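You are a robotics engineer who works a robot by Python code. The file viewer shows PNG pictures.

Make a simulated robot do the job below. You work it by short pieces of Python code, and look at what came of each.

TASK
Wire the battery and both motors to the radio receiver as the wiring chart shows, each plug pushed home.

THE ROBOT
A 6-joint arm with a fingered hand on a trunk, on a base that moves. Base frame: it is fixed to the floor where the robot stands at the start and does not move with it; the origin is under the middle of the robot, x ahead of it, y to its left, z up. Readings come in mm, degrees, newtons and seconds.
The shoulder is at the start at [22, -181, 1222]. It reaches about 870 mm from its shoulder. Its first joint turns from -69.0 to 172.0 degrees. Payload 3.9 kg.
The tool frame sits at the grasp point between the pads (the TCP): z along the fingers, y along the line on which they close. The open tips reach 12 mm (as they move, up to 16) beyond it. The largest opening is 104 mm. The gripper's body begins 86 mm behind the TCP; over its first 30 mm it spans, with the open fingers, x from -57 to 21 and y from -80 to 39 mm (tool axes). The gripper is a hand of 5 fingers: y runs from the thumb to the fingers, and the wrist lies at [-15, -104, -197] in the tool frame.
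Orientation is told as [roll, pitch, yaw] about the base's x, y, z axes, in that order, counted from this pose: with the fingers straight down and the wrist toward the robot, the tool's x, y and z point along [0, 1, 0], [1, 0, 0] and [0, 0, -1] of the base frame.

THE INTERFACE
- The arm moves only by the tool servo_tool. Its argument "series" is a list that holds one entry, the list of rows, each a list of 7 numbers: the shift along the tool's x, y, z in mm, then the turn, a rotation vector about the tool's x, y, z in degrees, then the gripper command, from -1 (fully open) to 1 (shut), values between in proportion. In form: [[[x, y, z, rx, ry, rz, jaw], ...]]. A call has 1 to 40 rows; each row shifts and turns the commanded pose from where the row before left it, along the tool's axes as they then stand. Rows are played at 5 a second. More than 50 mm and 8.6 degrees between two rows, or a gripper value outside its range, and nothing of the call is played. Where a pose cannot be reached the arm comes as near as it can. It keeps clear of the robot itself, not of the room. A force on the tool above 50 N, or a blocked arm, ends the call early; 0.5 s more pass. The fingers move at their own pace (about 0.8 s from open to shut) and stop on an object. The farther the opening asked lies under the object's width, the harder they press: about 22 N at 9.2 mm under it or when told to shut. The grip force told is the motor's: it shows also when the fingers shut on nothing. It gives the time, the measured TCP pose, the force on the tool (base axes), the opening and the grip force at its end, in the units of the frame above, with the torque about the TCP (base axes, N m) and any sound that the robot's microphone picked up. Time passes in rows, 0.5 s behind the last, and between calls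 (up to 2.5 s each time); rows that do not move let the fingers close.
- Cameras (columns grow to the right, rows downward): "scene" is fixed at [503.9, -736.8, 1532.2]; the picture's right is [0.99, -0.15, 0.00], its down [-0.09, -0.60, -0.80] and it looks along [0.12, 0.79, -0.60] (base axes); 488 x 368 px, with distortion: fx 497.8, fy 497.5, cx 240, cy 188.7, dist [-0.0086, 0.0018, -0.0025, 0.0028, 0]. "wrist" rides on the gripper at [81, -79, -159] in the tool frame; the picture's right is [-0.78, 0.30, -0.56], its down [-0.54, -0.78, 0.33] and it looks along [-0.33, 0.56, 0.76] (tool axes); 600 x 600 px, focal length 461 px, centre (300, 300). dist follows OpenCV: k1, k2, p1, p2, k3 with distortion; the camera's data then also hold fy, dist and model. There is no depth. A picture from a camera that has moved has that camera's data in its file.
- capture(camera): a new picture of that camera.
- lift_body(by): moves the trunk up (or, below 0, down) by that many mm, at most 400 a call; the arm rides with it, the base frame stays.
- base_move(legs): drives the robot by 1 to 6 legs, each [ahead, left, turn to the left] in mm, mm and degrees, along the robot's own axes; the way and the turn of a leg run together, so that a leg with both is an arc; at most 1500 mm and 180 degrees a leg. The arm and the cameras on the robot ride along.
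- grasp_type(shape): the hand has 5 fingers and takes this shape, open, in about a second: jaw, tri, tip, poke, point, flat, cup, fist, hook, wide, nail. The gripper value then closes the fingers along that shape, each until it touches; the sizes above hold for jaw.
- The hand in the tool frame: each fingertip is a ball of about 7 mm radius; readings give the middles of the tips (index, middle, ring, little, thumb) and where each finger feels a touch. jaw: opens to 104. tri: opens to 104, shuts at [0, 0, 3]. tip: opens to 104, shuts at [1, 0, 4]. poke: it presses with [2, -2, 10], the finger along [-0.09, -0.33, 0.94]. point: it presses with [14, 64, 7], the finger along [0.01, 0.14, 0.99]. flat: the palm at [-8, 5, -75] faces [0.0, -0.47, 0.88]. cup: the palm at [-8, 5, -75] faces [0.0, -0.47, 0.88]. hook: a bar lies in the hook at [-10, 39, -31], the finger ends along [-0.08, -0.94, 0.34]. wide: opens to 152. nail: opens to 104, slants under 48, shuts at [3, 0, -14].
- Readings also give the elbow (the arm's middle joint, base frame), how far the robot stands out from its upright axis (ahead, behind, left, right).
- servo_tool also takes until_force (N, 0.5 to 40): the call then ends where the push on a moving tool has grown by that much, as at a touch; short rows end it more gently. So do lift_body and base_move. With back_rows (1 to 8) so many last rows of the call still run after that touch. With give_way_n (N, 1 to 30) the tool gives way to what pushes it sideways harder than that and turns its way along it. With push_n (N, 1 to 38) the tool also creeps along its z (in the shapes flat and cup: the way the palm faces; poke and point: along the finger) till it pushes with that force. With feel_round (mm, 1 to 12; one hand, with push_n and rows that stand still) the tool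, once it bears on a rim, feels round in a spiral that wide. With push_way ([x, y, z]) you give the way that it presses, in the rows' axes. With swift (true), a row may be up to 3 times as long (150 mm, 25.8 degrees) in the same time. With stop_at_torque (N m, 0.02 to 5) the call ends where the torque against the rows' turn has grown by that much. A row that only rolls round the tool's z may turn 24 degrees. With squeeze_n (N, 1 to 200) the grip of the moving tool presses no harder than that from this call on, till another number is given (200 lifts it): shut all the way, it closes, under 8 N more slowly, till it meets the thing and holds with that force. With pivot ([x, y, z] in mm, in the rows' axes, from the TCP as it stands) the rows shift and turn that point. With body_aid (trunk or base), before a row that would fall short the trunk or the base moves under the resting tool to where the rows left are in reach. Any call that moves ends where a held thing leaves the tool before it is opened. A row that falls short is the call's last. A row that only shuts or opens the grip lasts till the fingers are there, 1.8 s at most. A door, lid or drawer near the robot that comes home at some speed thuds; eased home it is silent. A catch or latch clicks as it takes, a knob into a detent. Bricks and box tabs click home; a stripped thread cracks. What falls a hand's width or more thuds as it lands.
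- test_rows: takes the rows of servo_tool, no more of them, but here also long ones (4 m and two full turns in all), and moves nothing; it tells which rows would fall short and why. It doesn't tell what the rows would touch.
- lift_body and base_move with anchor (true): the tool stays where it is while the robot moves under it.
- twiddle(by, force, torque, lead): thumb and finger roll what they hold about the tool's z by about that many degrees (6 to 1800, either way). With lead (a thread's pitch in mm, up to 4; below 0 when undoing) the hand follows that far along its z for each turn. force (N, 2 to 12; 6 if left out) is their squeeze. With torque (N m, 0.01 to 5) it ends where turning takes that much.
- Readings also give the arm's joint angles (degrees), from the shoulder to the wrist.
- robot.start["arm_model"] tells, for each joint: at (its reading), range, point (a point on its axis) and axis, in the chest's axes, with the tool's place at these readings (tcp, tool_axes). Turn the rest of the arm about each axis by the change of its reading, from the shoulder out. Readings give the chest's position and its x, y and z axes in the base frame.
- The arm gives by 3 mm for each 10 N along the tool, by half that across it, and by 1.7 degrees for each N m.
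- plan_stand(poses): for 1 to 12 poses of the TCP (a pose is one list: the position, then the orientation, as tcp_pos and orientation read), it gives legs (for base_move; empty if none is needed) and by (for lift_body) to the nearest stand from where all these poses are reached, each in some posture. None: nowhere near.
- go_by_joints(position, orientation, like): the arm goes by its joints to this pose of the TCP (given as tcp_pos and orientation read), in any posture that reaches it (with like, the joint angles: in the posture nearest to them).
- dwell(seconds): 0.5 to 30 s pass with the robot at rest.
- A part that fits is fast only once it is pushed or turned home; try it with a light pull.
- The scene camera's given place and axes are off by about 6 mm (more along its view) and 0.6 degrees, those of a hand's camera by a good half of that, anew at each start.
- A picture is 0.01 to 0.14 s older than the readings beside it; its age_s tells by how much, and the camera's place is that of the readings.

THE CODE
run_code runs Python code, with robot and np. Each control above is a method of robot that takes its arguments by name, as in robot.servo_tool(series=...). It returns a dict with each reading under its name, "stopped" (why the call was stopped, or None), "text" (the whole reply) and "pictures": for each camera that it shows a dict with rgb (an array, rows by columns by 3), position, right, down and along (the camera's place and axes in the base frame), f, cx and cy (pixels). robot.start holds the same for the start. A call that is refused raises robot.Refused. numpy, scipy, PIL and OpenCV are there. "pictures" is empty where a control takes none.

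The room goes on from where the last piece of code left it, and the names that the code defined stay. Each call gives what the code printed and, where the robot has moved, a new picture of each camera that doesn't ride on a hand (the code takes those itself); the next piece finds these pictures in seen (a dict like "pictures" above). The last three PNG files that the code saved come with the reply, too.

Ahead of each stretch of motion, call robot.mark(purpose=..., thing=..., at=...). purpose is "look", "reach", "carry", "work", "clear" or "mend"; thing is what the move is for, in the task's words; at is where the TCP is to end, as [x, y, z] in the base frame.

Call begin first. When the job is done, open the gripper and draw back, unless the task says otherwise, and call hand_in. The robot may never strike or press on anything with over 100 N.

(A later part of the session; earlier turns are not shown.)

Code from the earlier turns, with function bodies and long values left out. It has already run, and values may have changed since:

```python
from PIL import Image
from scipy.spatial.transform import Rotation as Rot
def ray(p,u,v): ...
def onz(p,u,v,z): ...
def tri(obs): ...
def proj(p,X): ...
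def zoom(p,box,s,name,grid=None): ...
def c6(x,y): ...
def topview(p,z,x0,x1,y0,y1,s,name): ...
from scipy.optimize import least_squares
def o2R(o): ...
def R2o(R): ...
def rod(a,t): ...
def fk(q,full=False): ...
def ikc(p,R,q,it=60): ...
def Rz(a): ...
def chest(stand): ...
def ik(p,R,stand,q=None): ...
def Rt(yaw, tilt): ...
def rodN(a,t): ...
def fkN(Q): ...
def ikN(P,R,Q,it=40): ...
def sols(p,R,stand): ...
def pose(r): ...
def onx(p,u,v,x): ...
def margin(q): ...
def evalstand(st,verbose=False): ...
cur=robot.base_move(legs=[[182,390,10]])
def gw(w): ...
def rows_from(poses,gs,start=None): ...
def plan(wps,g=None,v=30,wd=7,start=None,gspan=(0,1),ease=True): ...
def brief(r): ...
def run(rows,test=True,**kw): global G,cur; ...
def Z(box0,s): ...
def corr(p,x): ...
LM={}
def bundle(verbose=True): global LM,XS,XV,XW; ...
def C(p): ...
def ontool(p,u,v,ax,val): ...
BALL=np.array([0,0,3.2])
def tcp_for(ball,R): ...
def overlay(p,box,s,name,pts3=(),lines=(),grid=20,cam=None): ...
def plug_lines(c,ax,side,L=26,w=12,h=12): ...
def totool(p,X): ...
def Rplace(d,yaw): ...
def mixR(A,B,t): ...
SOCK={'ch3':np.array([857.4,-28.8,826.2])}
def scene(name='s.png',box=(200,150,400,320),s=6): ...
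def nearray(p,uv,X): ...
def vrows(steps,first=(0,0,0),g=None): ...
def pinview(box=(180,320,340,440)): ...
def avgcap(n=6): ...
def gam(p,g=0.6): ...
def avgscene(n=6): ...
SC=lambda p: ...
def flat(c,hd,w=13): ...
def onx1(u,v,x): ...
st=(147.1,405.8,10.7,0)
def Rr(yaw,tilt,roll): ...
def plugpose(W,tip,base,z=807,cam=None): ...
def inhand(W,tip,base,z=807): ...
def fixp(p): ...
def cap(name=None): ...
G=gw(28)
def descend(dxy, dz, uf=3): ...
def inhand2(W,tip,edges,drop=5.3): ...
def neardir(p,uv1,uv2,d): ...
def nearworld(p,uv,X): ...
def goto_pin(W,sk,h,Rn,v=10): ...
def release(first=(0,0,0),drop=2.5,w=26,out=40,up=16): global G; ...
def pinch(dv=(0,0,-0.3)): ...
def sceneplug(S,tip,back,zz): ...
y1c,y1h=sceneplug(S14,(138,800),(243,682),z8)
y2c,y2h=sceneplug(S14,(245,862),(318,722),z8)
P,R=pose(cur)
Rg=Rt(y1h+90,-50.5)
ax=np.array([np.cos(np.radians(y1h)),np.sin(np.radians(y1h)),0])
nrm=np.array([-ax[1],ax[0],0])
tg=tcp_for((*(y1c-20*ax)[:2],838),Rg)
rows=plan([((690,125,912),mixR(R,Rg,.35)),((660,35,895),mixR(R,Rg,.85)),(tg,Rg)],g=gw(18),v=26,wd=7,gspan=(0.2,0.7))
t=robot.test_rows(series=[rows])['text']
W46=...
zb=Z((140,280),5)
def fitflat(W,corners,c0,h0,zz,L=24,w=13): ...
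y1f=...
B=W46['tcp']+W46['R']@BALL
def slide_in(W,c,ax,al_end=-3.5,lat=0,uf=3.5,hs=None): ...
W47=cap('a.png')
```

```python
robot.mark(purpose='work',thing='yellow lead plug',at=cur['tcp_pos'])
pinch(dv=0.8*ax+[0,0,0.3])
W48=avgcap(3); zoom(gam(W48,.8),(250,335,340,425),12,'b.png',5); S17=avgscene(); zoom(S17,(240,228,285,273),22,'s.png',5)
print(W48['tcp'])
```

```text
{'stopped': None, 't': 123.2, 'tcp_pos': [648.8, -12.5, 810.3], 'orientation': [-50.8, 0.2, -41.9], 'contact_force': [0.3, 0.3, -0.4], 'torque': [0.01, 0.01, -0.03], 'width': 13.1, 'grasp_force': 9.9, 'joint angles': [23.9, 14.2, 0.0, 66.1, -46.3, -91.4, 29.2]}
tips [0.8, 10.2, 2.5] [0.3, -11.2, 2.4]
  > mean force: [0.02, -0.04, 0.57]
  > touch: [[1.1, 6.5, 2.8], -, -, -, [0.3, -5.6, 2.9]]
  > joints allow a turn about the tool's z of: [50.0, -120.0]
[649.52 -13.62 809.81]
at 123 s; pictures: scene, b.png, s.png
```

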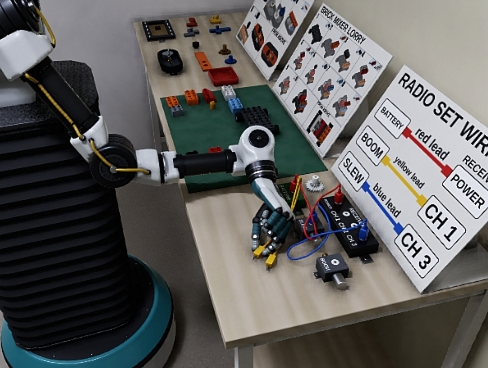

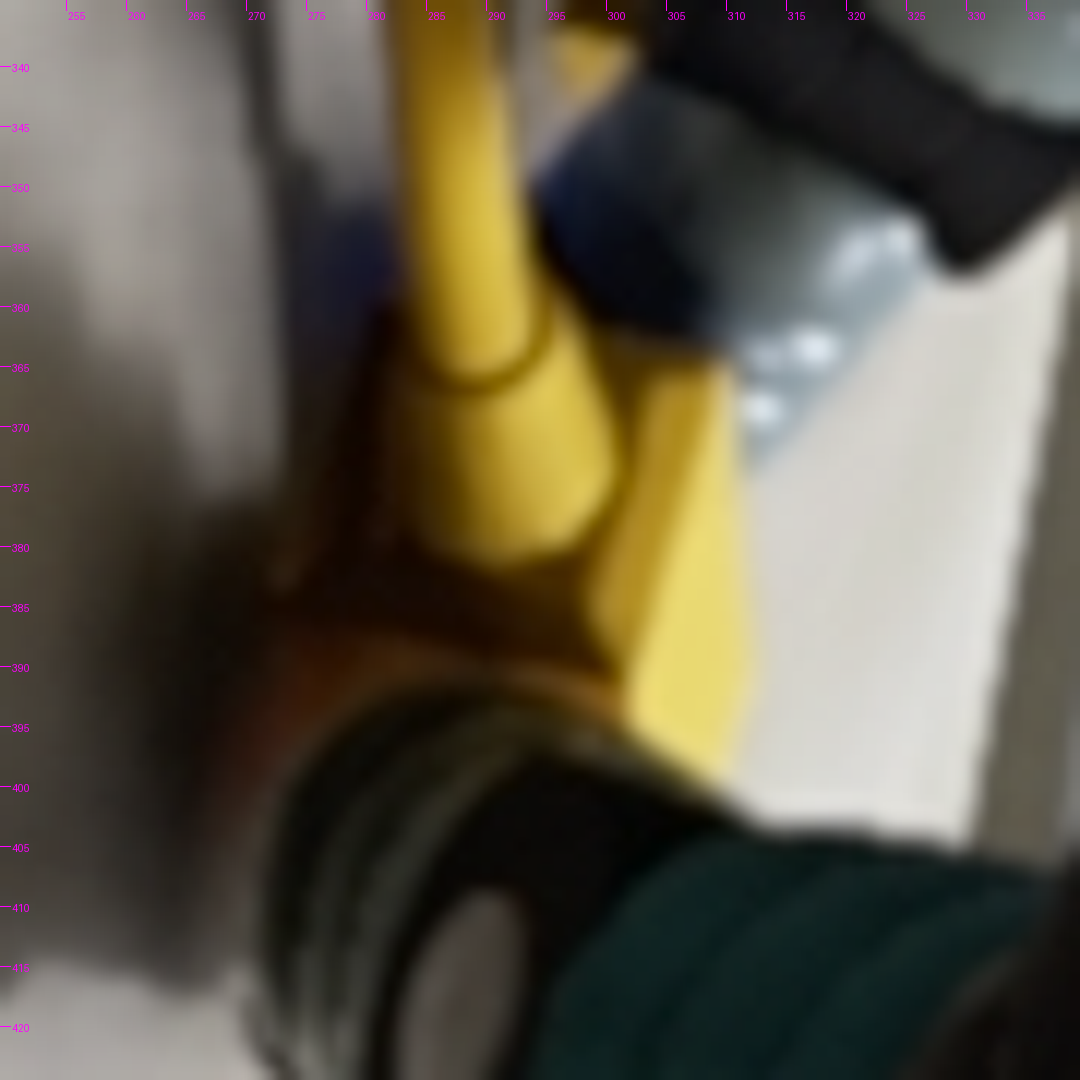

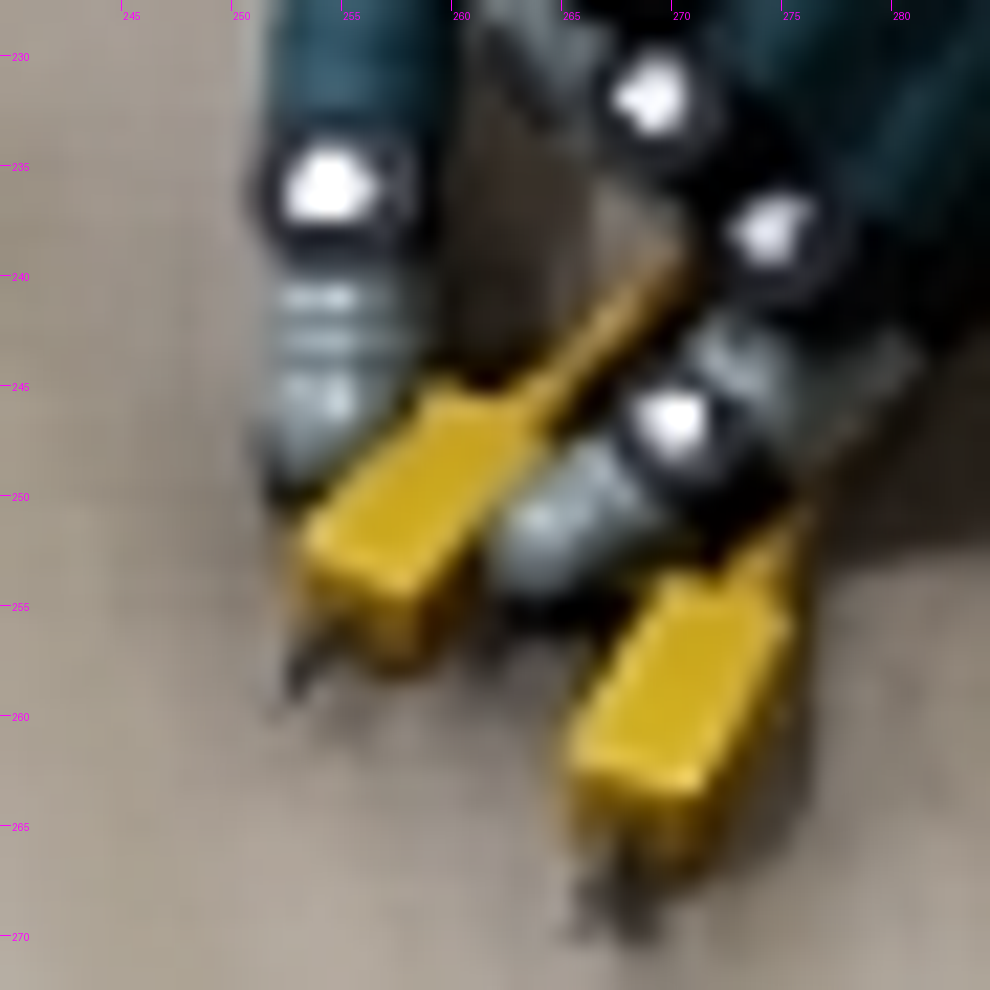

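```python
z12=Z((250,335),12)
def camtool(W):
    c=C(W); R=W['R']; return {'position':R.T@(c['position']-W['tcp']),'right':R.T@c['right'],'down':R.T@c['down'],'along':R.T@c['along'],'f':c['f'],'cx':300.,'cy':300.}
# plug frame: a along (front face at 0), b toward index, c up (away from table at the pick)
PF={'rtn':(-23.5,-6.5,6.5),'rtf':(-23.5,6.5,6.5),'ftf':(0,6.5,6.5),'ftn':(0,-6.5,6.5),'rbn':(-23.5,-6.5,-6.5),'fbn':(0,-6.5,-6.5),'srb':(-25,0,0),'sre':(-35,0,0)}
def plugframe(x,tilt):
    t=np.radians(tilt); A=np.array([[-np.cos(t),0,np.sin(t)],[0,1,0],[-np.sin(t),0,-np.cos(t)]]).T
    B=A@Rot.from_rotvec(np.radians(x[3:6])).as_matrix() if np.linalg.det(A)>0 else A@Rot.from_rotvec(np.radians(x[3:6])).as_matrix()
    g=np.array([0.7,0,2.8])+A@np.array([0,x[1],x[2]]); return g+B[:,0]*x[0],B
def fithand(W,feats,zz,tilt,x0,sd):
    ct=camtool(W)
    def f(x):
        o,B=plugframe(x,tilt)
        return np.r_[np.ravel([proj(ct,o+B@np.array(PF[k]))-zz(*uv) for k,uv in feats.items()])/0.7,(x-x0)/sd]
    s=least_squares(f,x0); o,B=plugframe(s.x,tilt); cov=np.sqrt(np.diag(np.linalg.inv(s.jac.T@s.jac)))
    print('x',s.x,'sd',cov,'\nres',np.round(s.fun,1)); return s.x,o+13*B[:,0],B[:,0]
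F48={'rtn':(625,700),'rtf':(728,365),'ftf':(760,680),'rbn':(268,605),'srb':(510,465),'sre':(470,312)}
X48,PIN,DIR=fithand(W48,F48,z12,50.8,np.array([15,0.4,-1.2,0,0,0.]),np.array([2,0.7,0.8,2,1,3.])); print(PIN,DIR)
tipS=onz(SC(S17),*Z((240,228),22)(290,700),806.6); print('scene tip',tipS,totool(W48,tipS),pose(cur)[1].T@(tipS-pose(cur)[0]))
for f_ in (cur['fingertips'][0],cur['fingertips'][4]): print((proj(SC(S17),W48['tcp']+W48['R']@np.array(f_))+.5-[240,228])*22)
o,B=plugframe(X48,50.8); ow=W48['tcp']+W48['R']@o; Bw=W48['R']@B
overlay(S17,(240,228,285,273),22,'s.png',[W48['tcp']+W48['R']@PIN],plug_lines(ow-12*Bw[:,0],Bw[:,0],Bw[:,1],L=24,w=13,h=13),grid=5,cam=SC(S17))
overlay(gam(W48,.8),(250,335,340,425),12,'b.png',[ow+Bw@np.array(v) for v in PF.values()],plug_lines(ow-11.75*Bw[:,0],Bw[:,0],Bw[:,1],L=23.5,w=13,h=13),grid=5)
```

```text
x [15.12  0.26 -2.37 -0.3  -0.26 -1.31] sd [1.06 0.51 0.26 0.96 0.58 0.69] 
res [ 0.6 -0.3  1.   0.2  0.3 -0.1 -0.7  0.2 -1.3 -0.1  0.7  0.2  0.1 -0.2 -1.5 -0.1 -0.3 -0.4]
[-15.33  -0.38  26.  ] [-0.64 -0.02  0.77]
scene tip [629.49 -36.44 806.6 ] [-16.71   0.37  25.55] [-16.55   1.63  26.14]
[546.01 546.22]
[348.77 455.95]
at 123 s; pictures: s.png, b.png
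```

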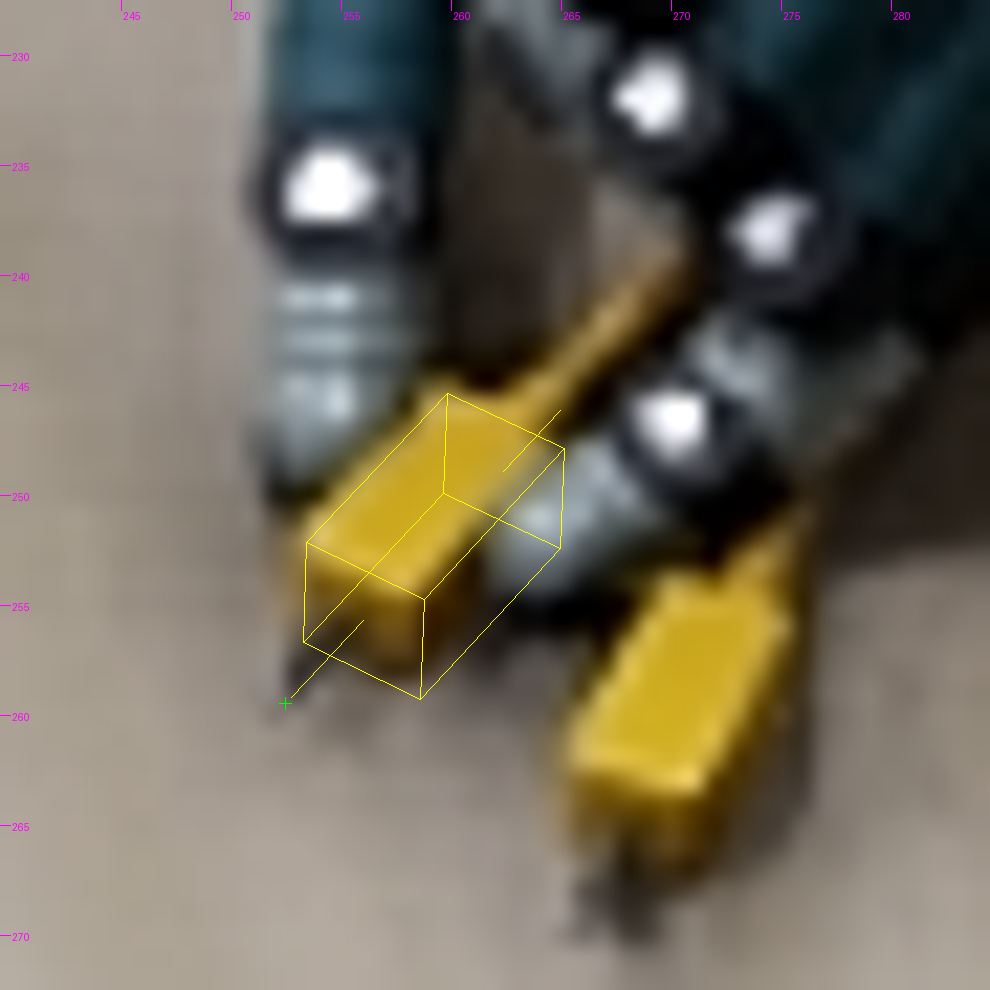

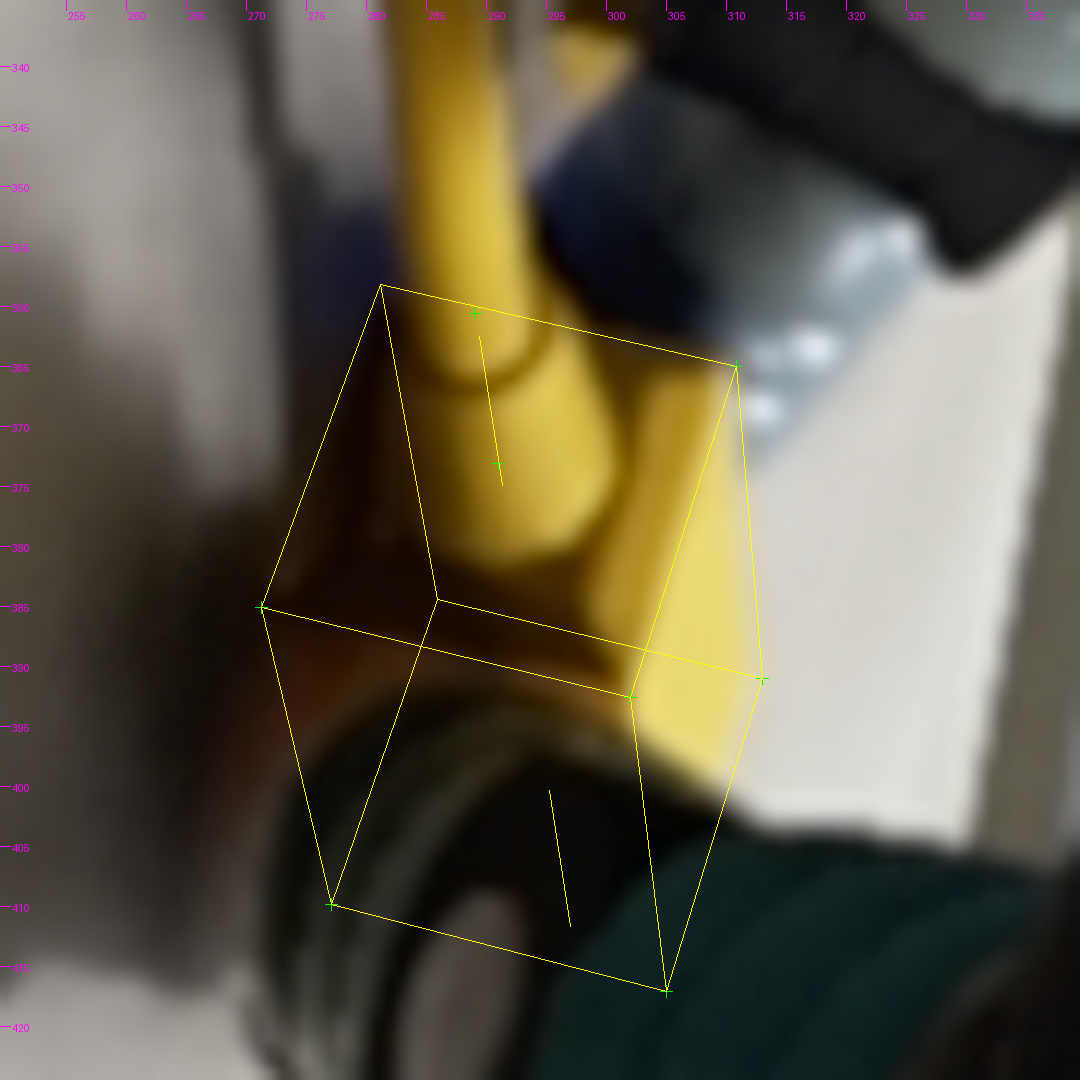

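```python
SOCK['ch1']=LM['ch1'].copy()
Rp=Rplace(DIR,-40); tp=SOCK['ch1']+[0,0,62]-Rp@PIN; print(tp,R2o(Rp),sols(tp,Rp,st))
robot.mark(purpose='carry',thing='yellow lead plug to CH 1',at=tp.tolist())
P,R=pose(cur)
rows=plan([(P+[-1,-1,16],R),((655,-15,875),mixR(R,Rp,.15)),((735,0,932),mixR(R,Rp,.55)),((815,34,936),mixR(R,Rp,.9)),(tp,Rp)],v=21,wd=6.5)
t=robot.test_rows(series=[rows])['text']; print(len(rows),t[:60])
if t.startswith('every row'):
    run(rows,test=False); W49=avgcap(3); S18=scene()
    overlay(W49,(0,0,600,600),2,'a.png',[SOCK['ch1'],LM['ch2'],LM['power'],W49['tcp']+W49['R']@PIN],grid=50)
    zoom(gam(W49,.8),(250,335,340,425),12,'b.png',5)
```

```text
[845.6   46.35 918.55] [ 39.46  -1.31 -40.  ] [[27, 36, 80, 29, -54, 59], [29, 48, 64, -129, 45, -139]]
18 every row is in reach
fingertips at the last pose, as now be
{'stopped': None, 't': 127.5, 'tcp_pos': [845.6, 46.3, 918.4], 'orientation': [39.6, -1.3, -40.3], 'contact_force': [0.9, -1.1, 1.0], 'torque': [-0.03, -0.02, 0.02], 'width': 11.0, 'grasp_force': 9.6, 'joint angles': [26.3, 36.2, 0.0, 81.2, 28.3, -53.7, 59.9]}
tips [1.1, 10.3, 4.0] [-0.3, -11.3, 3.1]
  > touch: [[0.9, 7.0, 4.3], -, -, -, [-0.3, -5.5, 2.9]]
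  > joints allow a turn about the tool's z of: [90.0, -80.0]
at 128 s; pictures: scene, s.png, a.png, b.png
```

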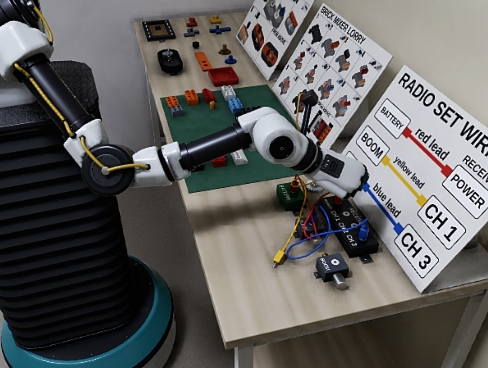

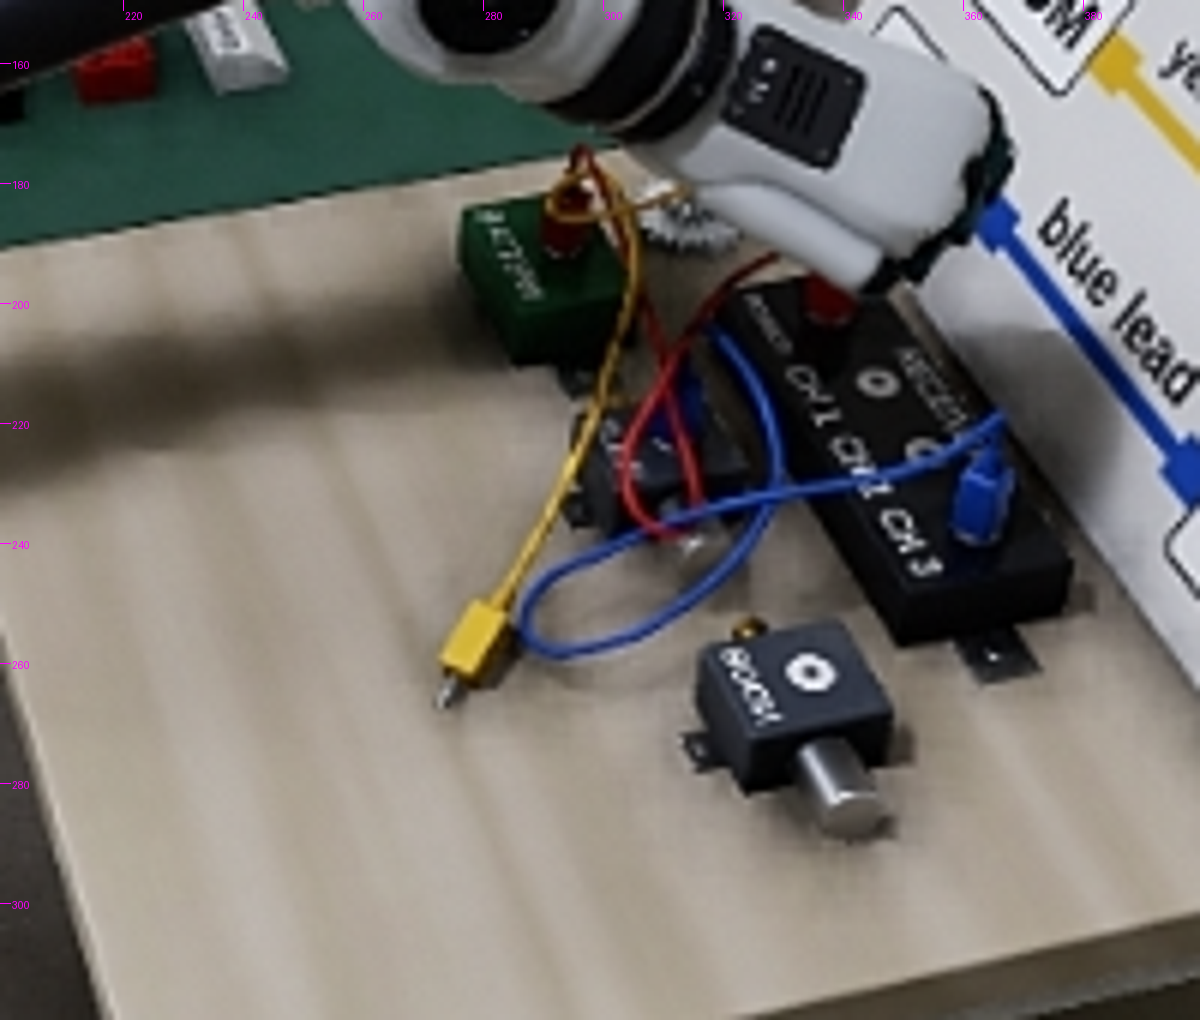

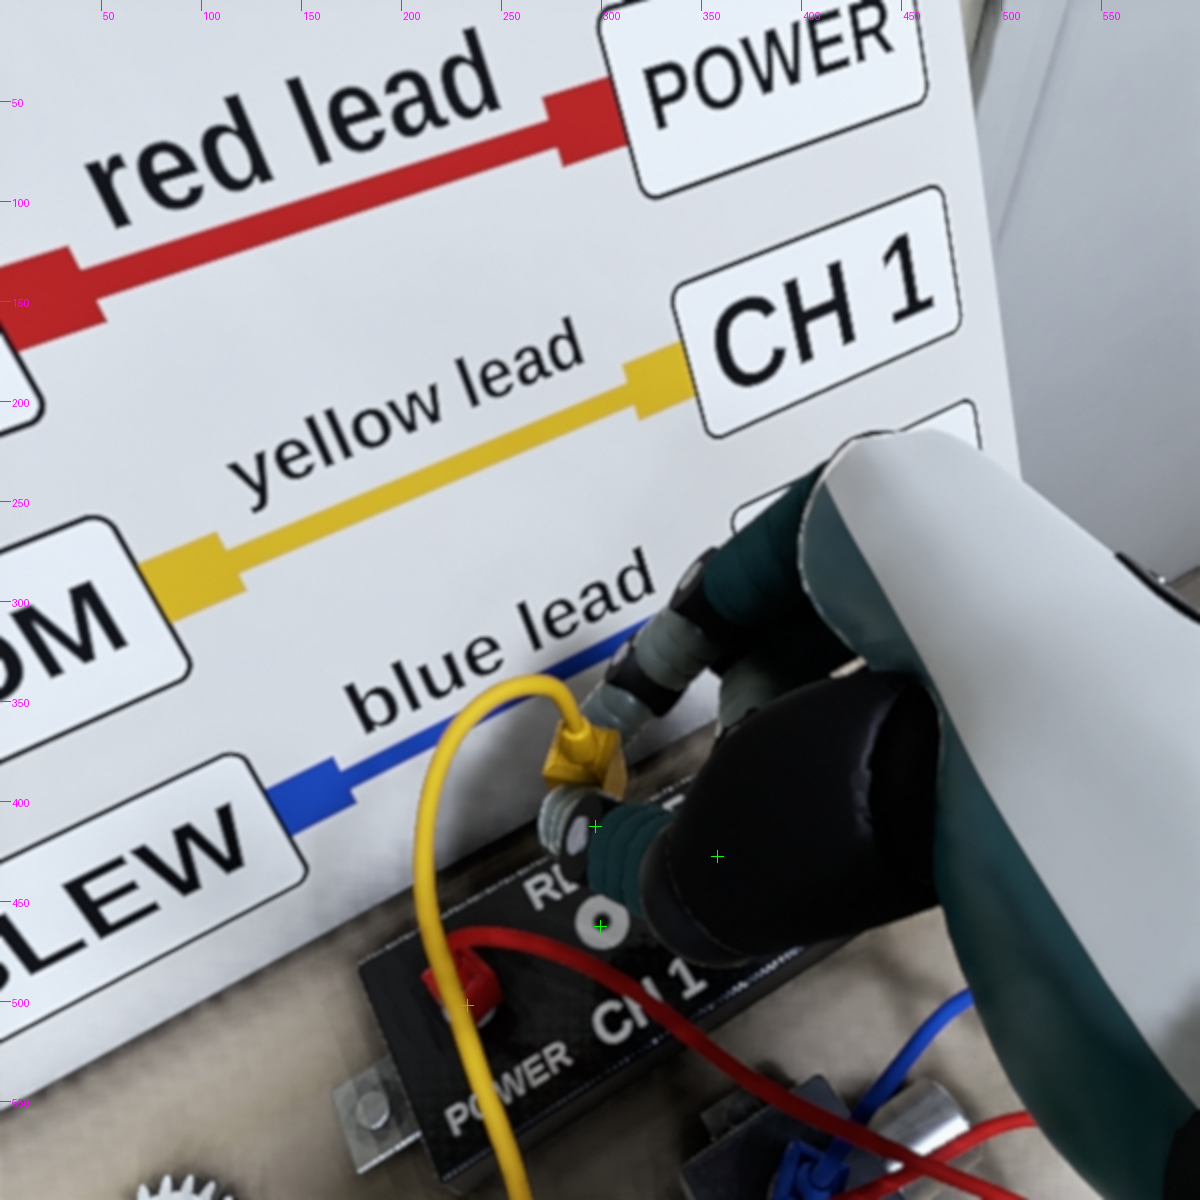

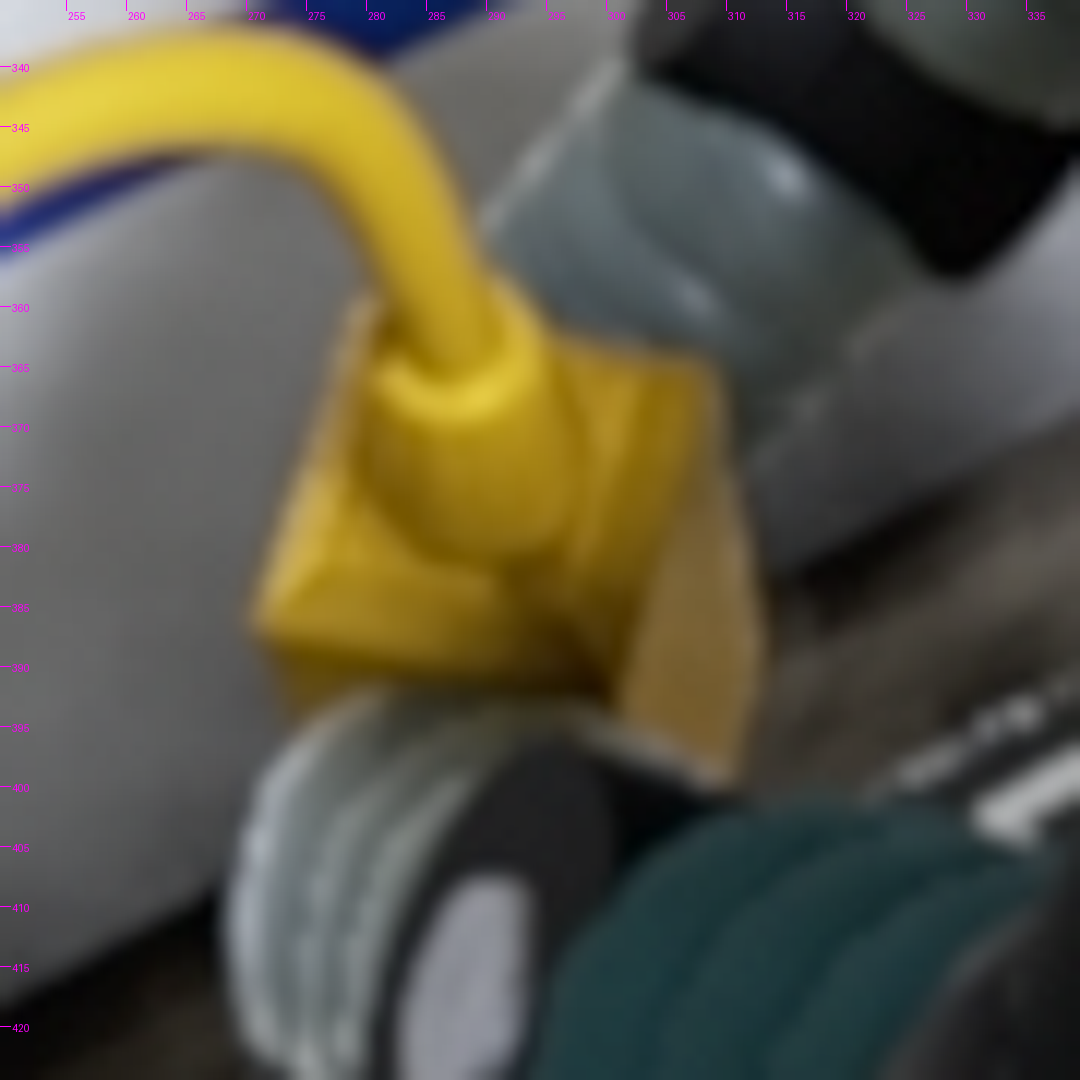

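```python
F49={'rtn':(614,715),'rtf':(716,363),'ftf':(768,642),'rbn':(245,622),'srb':(482,472),'sre':(455,335)}
X49,PIN,DIR=fithand(W49,F49,z12,50.8,X48,np.array([0.7,0.7,0.7,3,4,4.])); print(PIN,DIR)
o,B=plugframe(X49,50.8); ow=W49['tcp']+W49['R']@o; Bw=W49['R']@B
overlay(gam(W49,.8),(250,335,340,425),12,'b.png',[ow+Bw@np.array(v) for v in PF.values()],plug_lines(ow-11.75*Bw[:,0],Bw[:,0],Bw[:,1],L=23.5,w=13,h=13),grid=5)
zoom(W49,(160,400,400,600),5,'a.png',10)
```

```text
x [14.92  0.35 -2.67 -0.41 -0.81  2.41] sd [0.62 0.3  0.2  1.02 0.7  0.69] 
res [ 0.2 -0.7  0.6  0.3 -0.3  0.3  0.3 -0.2  0.   0.1 -0.7  0.4 -0.3  0.1 -0.4 -0.  -0.1  0.9]
[-15.16   1.53  25.86] [-0.64  0.04  0.77]
at 128 s; pictures: b.png, a.png
```

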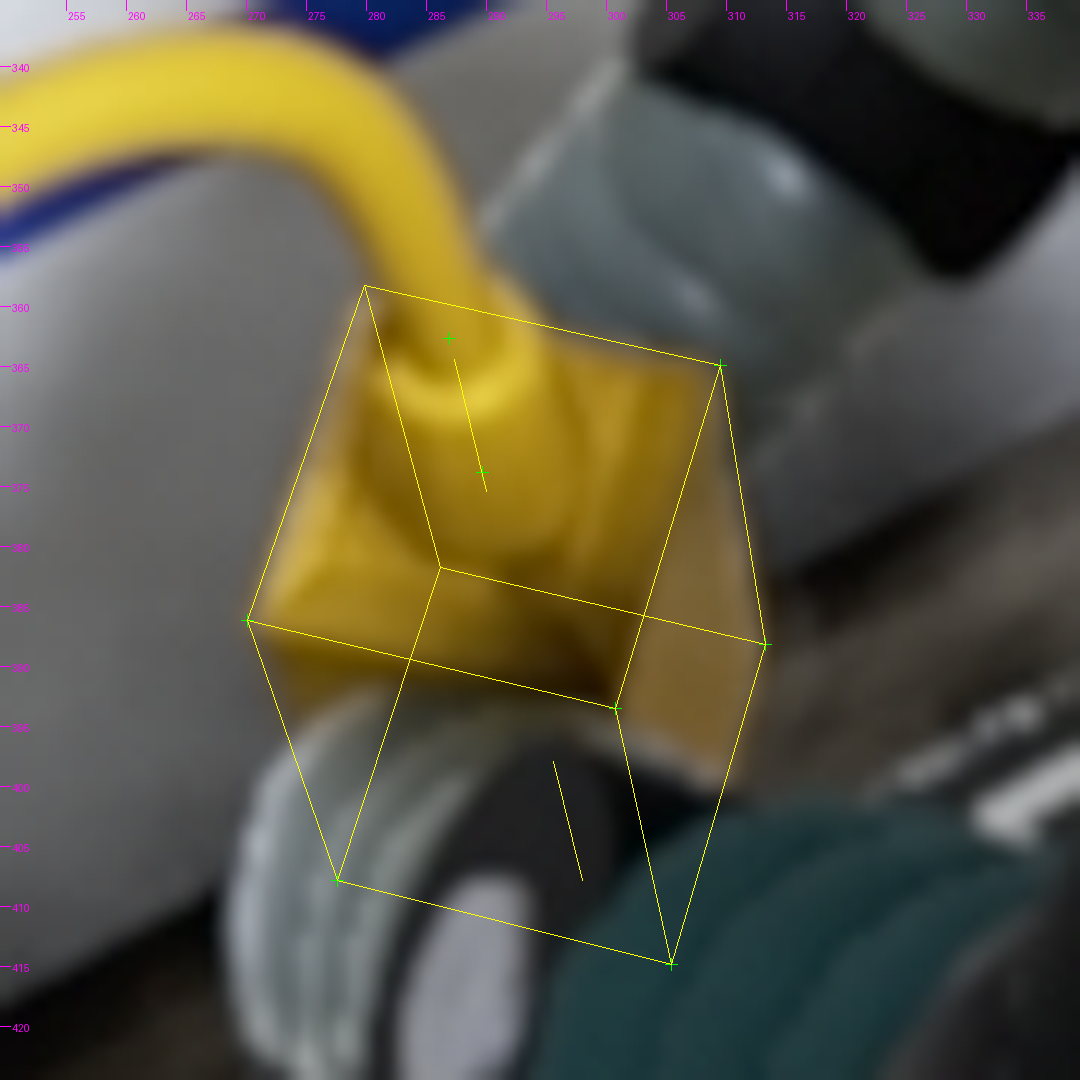

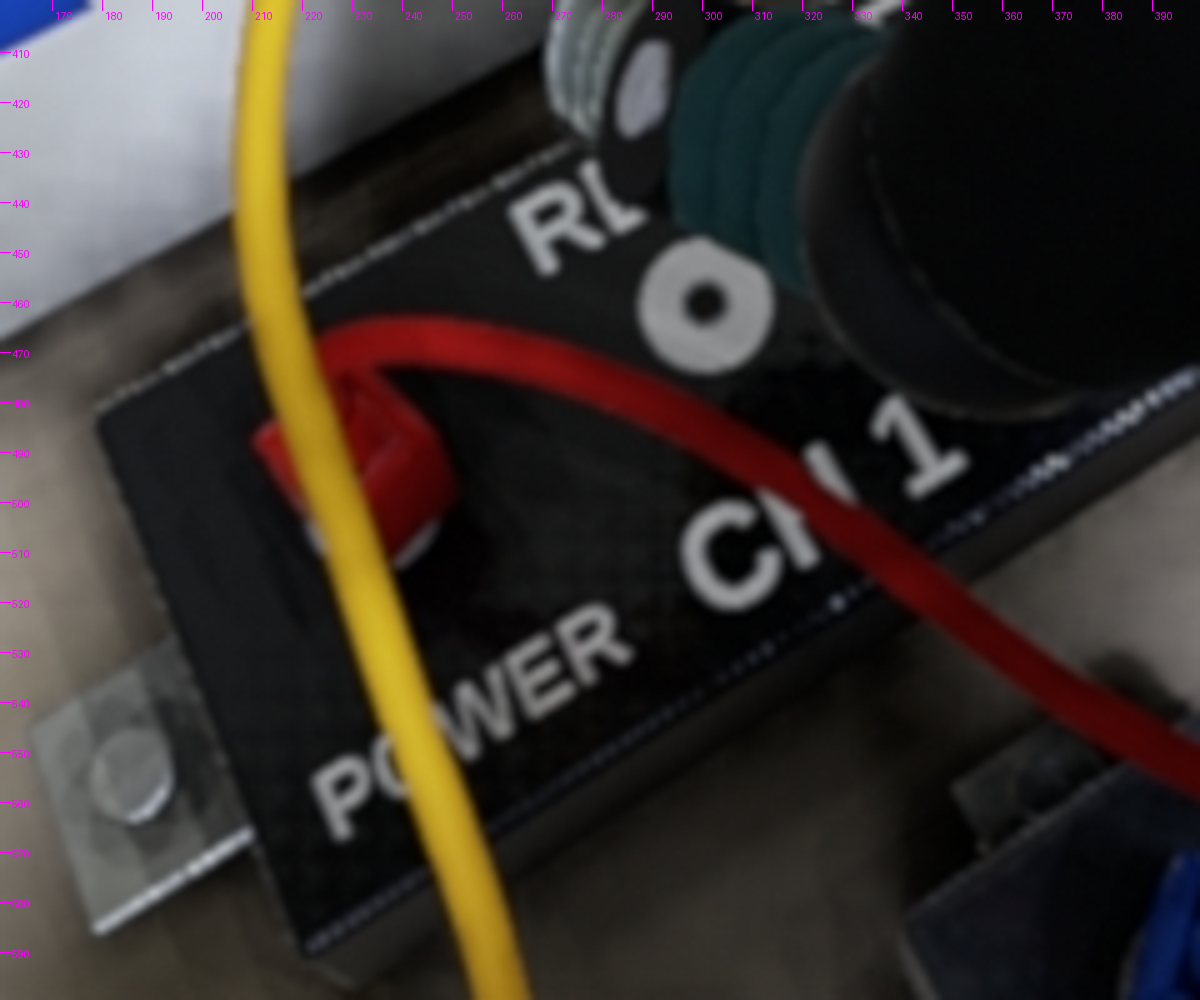

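```python
sk=onz(C(W49),*Z((160,400),5)(706,305),826.7); print(sk,SOCK['ch1'])
Rp=Rplace(DIR,-40)
goto_pin(W49,sk,4.5,Rp,v=14); W50=avgcap(3)
A_=topview(C(W49),826.5,805,880,10,125,8,None); B_=topview(C(W50),826.5,805,880,10,125,8,None)
im=Image.new('RGB',(A_.width,A_.height*2)); im.paste(A_,(0,0)); im.paste(B_,(0,A_.height)); im.save('a.png')
zoom(gam(W50,.8),(250,335,340,425),12,'b.png',5)
print('pin',W50['tcp']+W50['R']@PIN-sk)
```

```text
[849.73  48.74 826.7 ] [848.84  49.74 826.73]
{'stopped': None, 't': 129.3, 'tcp_pos': [844.3, 46.5, 862.6], 'orientation': [39.9, 2.7, -40.2], 'contact_force': [0.2, 0.0, -0.4], 'torque': [0.01, -0.02, 0.01], 'width': 8.8, 'grasp_force': 10.1, 'joint angles': [26.7, 33.6, 0.0, 73.5, 30.8, -49.8, 56.2]}
tips [1.0, 11.7, 3.9] [-0.3, -10.9, 3.7]
  > touch: [[1.0, 6.4, 4.2], -, -, -, [0.1, -6.3, 3.4]]
  > joints allow a turn about the tool's z of: [70.0, -60.0]
pin [-1.25  1.28  6.16]
at 129 s; pictures: scene, a.png, b.png
```

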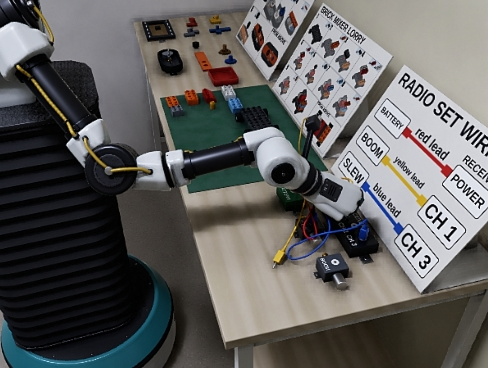

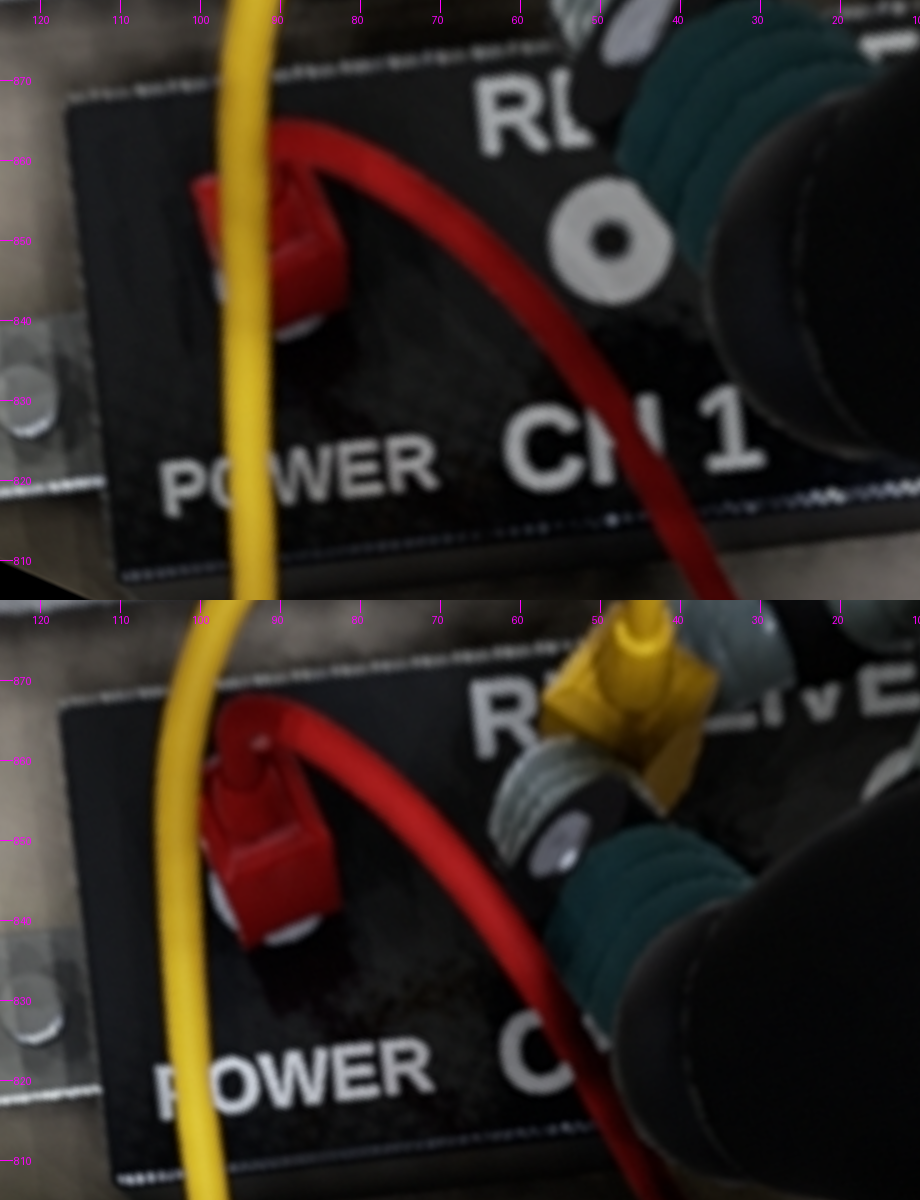

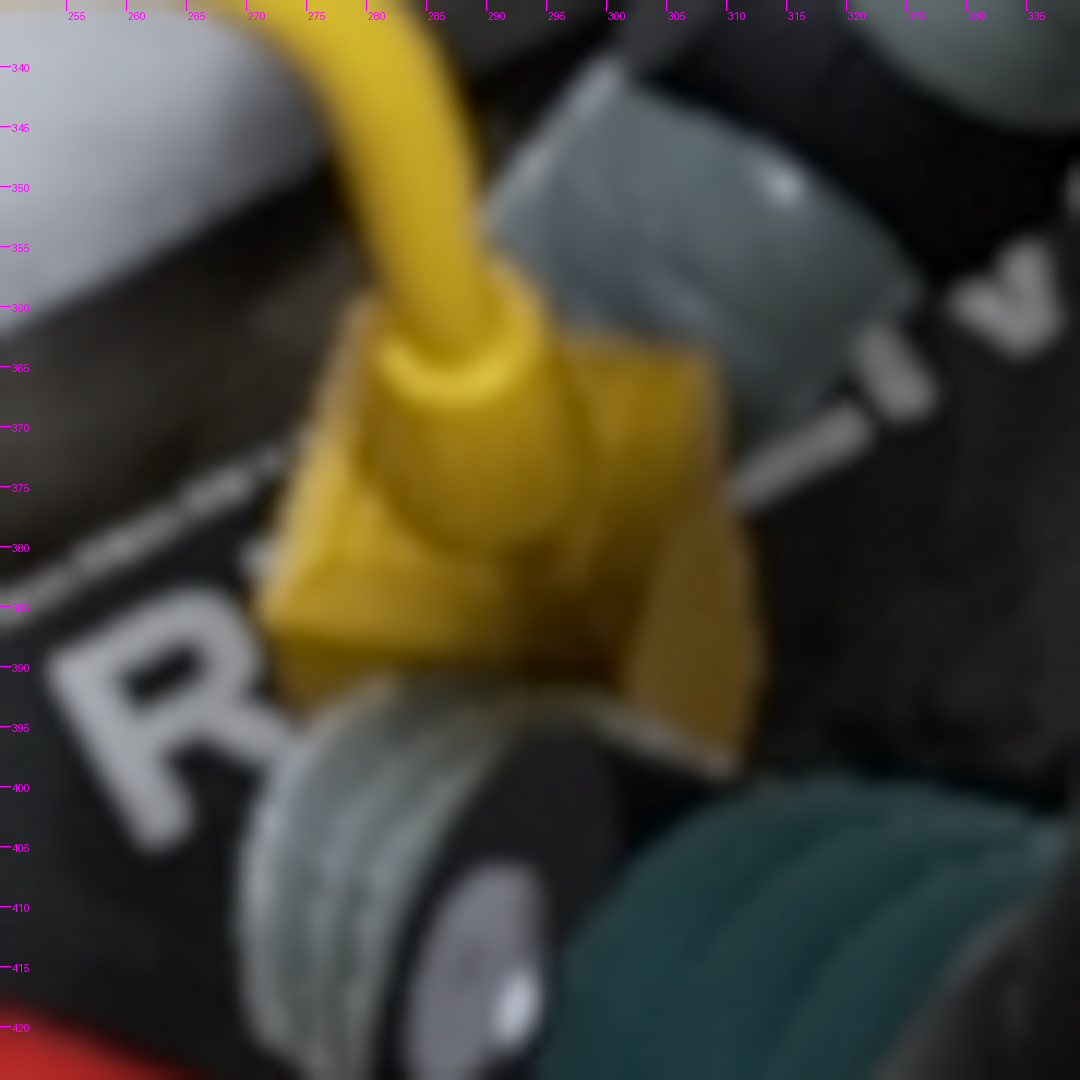

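```python
F50={'rtn':(616,708),'rtf':(716,357),'ftf':(768,650),'rbn':(250,612),'srb':(486,462),'sre':(457,321)}
X50,PIN,DIR=fithand(W50,F50,z12,50.8,X49,np.array([0.5,0.5,0.5,3,3,3.])); print(PIN,DIR)
sk2=sk+[-0.4,0.7,0]; e=sk2-(W50['tcp']+W50['R']@PIN); print(e)
robot.mark(purpose='work',thing='yellow lead plug into CH 1',at=(pose(cur)[0]+[e[0],e[1],-19]).tolist())
run(vrows([-1.5,-1.5,-1,-1,-1,-1.5,-1.5,-1.5,-1.5,-1.5],first=(e[0],e[1],0)),test=False,until_force=6)
W51=avgcap(2); print('pin',W51['tcp']+W51['R']@PIN-sk2)
B_=topview(C(W51),826.5,805,880,10,125,8,None); im.paste(B_,(0,A_.height)); im.save('a.png')
zoom(gam(W51,.8),(250,335,340,425),12,'b.png',5)
```

```text
x [14.86  0.44 -2.65 -0.36 -0.94  1.32] sd [0.45 0.24 0.17 1.02 0.68 0.68] 
res [ 0.2 -1.   0.9  0.4 -0.3  0.  -0.1 -0.1 -0.2  0.3 -0.5  0.5 -0.1  0.2  0.   0.  -0.  -0.4]
[-15.2    1.09  25.77] [-0.64  0.02  0.76]
[ 1.24 -0.8  -6.23]
{'stopped': None, 't': 131.6, 'tcp_pos': [845.4, 46.7, 852.8], 'orientation': [40.3, 2.4, -40.1], 'contact_force': [0.6, 0.2, 5.2], 'torque': [-0.02, -0.02, -0.01], 'width': 7.7, 'grasp_force': 22.5, 'joint angles': [27.0, 33.0, 0.0, 71.3, 31.4, -47.8, 54.8]}
tips [1.1, 11.0, 3.9] [-0.5, -10.7, 1.6]
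  > touch: [[0.8, 7.2, 3.7], -, -, -, [0.9, -6.1, 3.4]]
  > joints allow a turn about the tool's z of: [70.0, -60.0]
pin [-0.52 -0.64 -3.75]
at 132 s; pictures: scene, a.png, b.png
```

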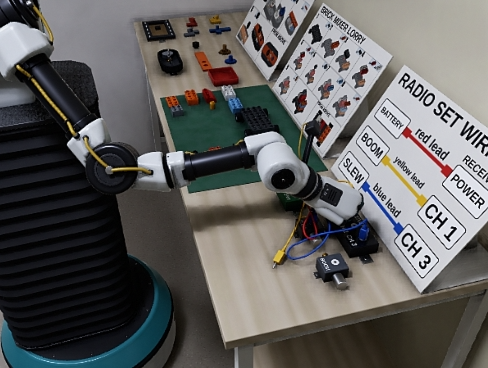

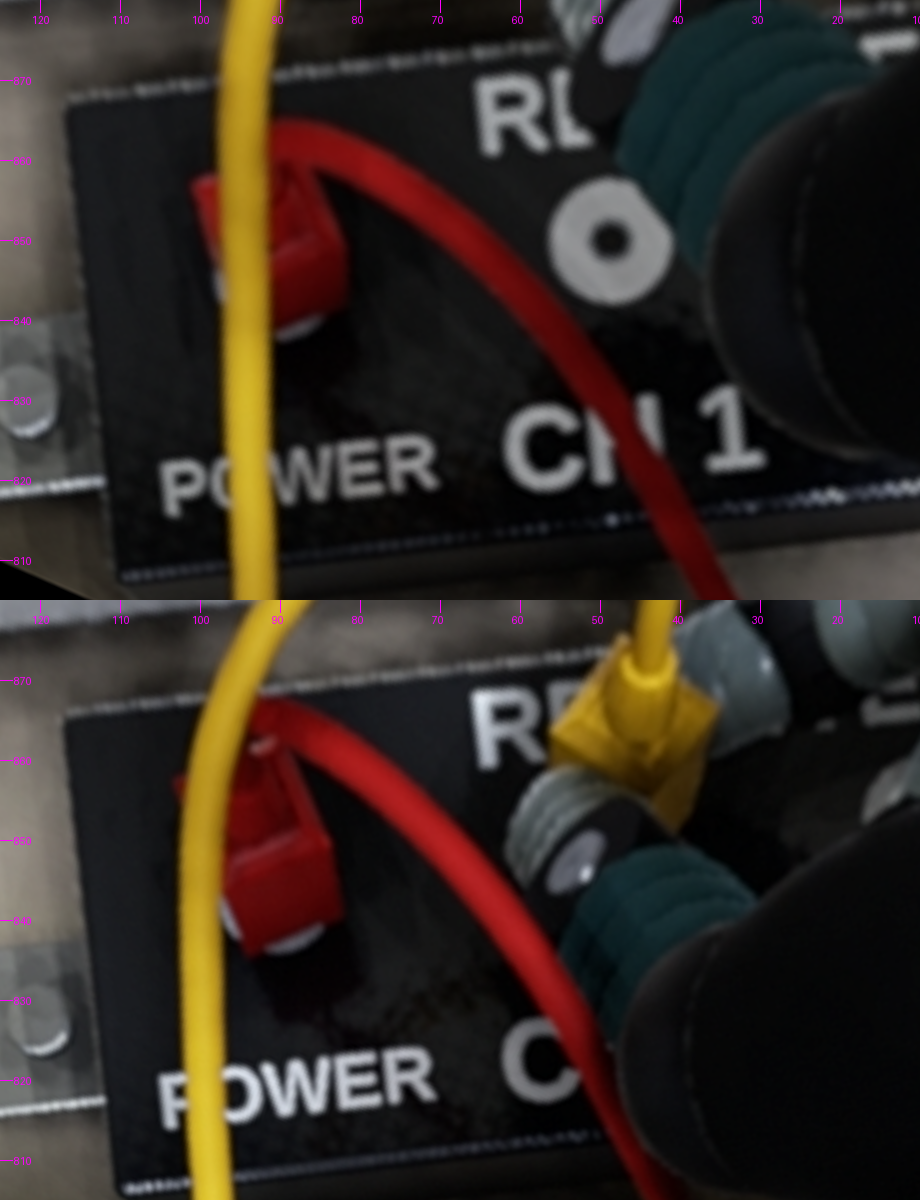

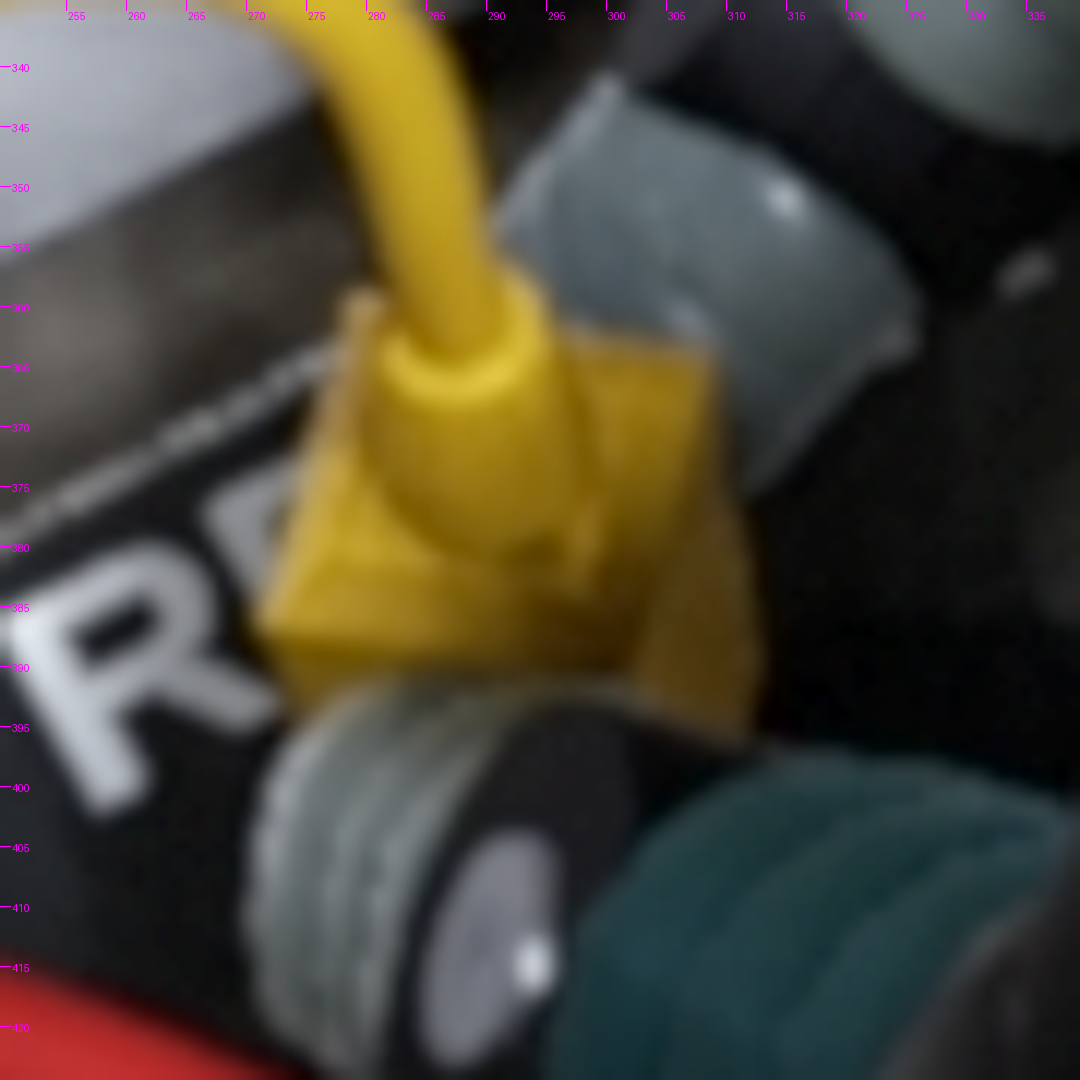

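```python
run(vrows([-2,-2,-2,-2,-2,-1.5,-1.5,-1.5,-1.5]),test=False,until_force=11)
W52=cap(); print('pin',W52['tcp']+W52['R']@PIN-sk2)
zoom(gam(W52,.8),(200,300,400,500),5,'b.png',10); S19=scene()
```

```text
{'stopped': "stopped in row 7: the force on the tool changed by as much as was asked; the commanded pose now lies on the row's line, as far along as the tool got", 't': 133.7, 'tcp_pos': [846.8, 45.0, 850.4], 'orientation': [40.5, 2.4, -40.1], 'contact_force': [-1.3, 0.0, 4.3], 'torque': [0.01, 0.0, -0.01], 'width': 8.3, 'grasp_force': 21.5, 'joint angles': [27.1, 33.0, 0.0, 70.7, 31.7, -47.1, 54.3]}
tips [1.1, 9.2, 3.4] [0.7, -12.0, 3.2]
  > touch: [[0.5, 5.9, 3.0], -, -, -, [0.9, -7.3, 3.1]]
  > joints allow a turn about the tool's z of: [70.0, -60.0]
  > stopped in row 7: the force on the tool changed by as much as was asked; the commanded pose now lies on the row's line, as far along as the tool got
pin [ 1.45 -0.13 -4.86]
at 134 s; pictures: scene, b.png, s.png
```

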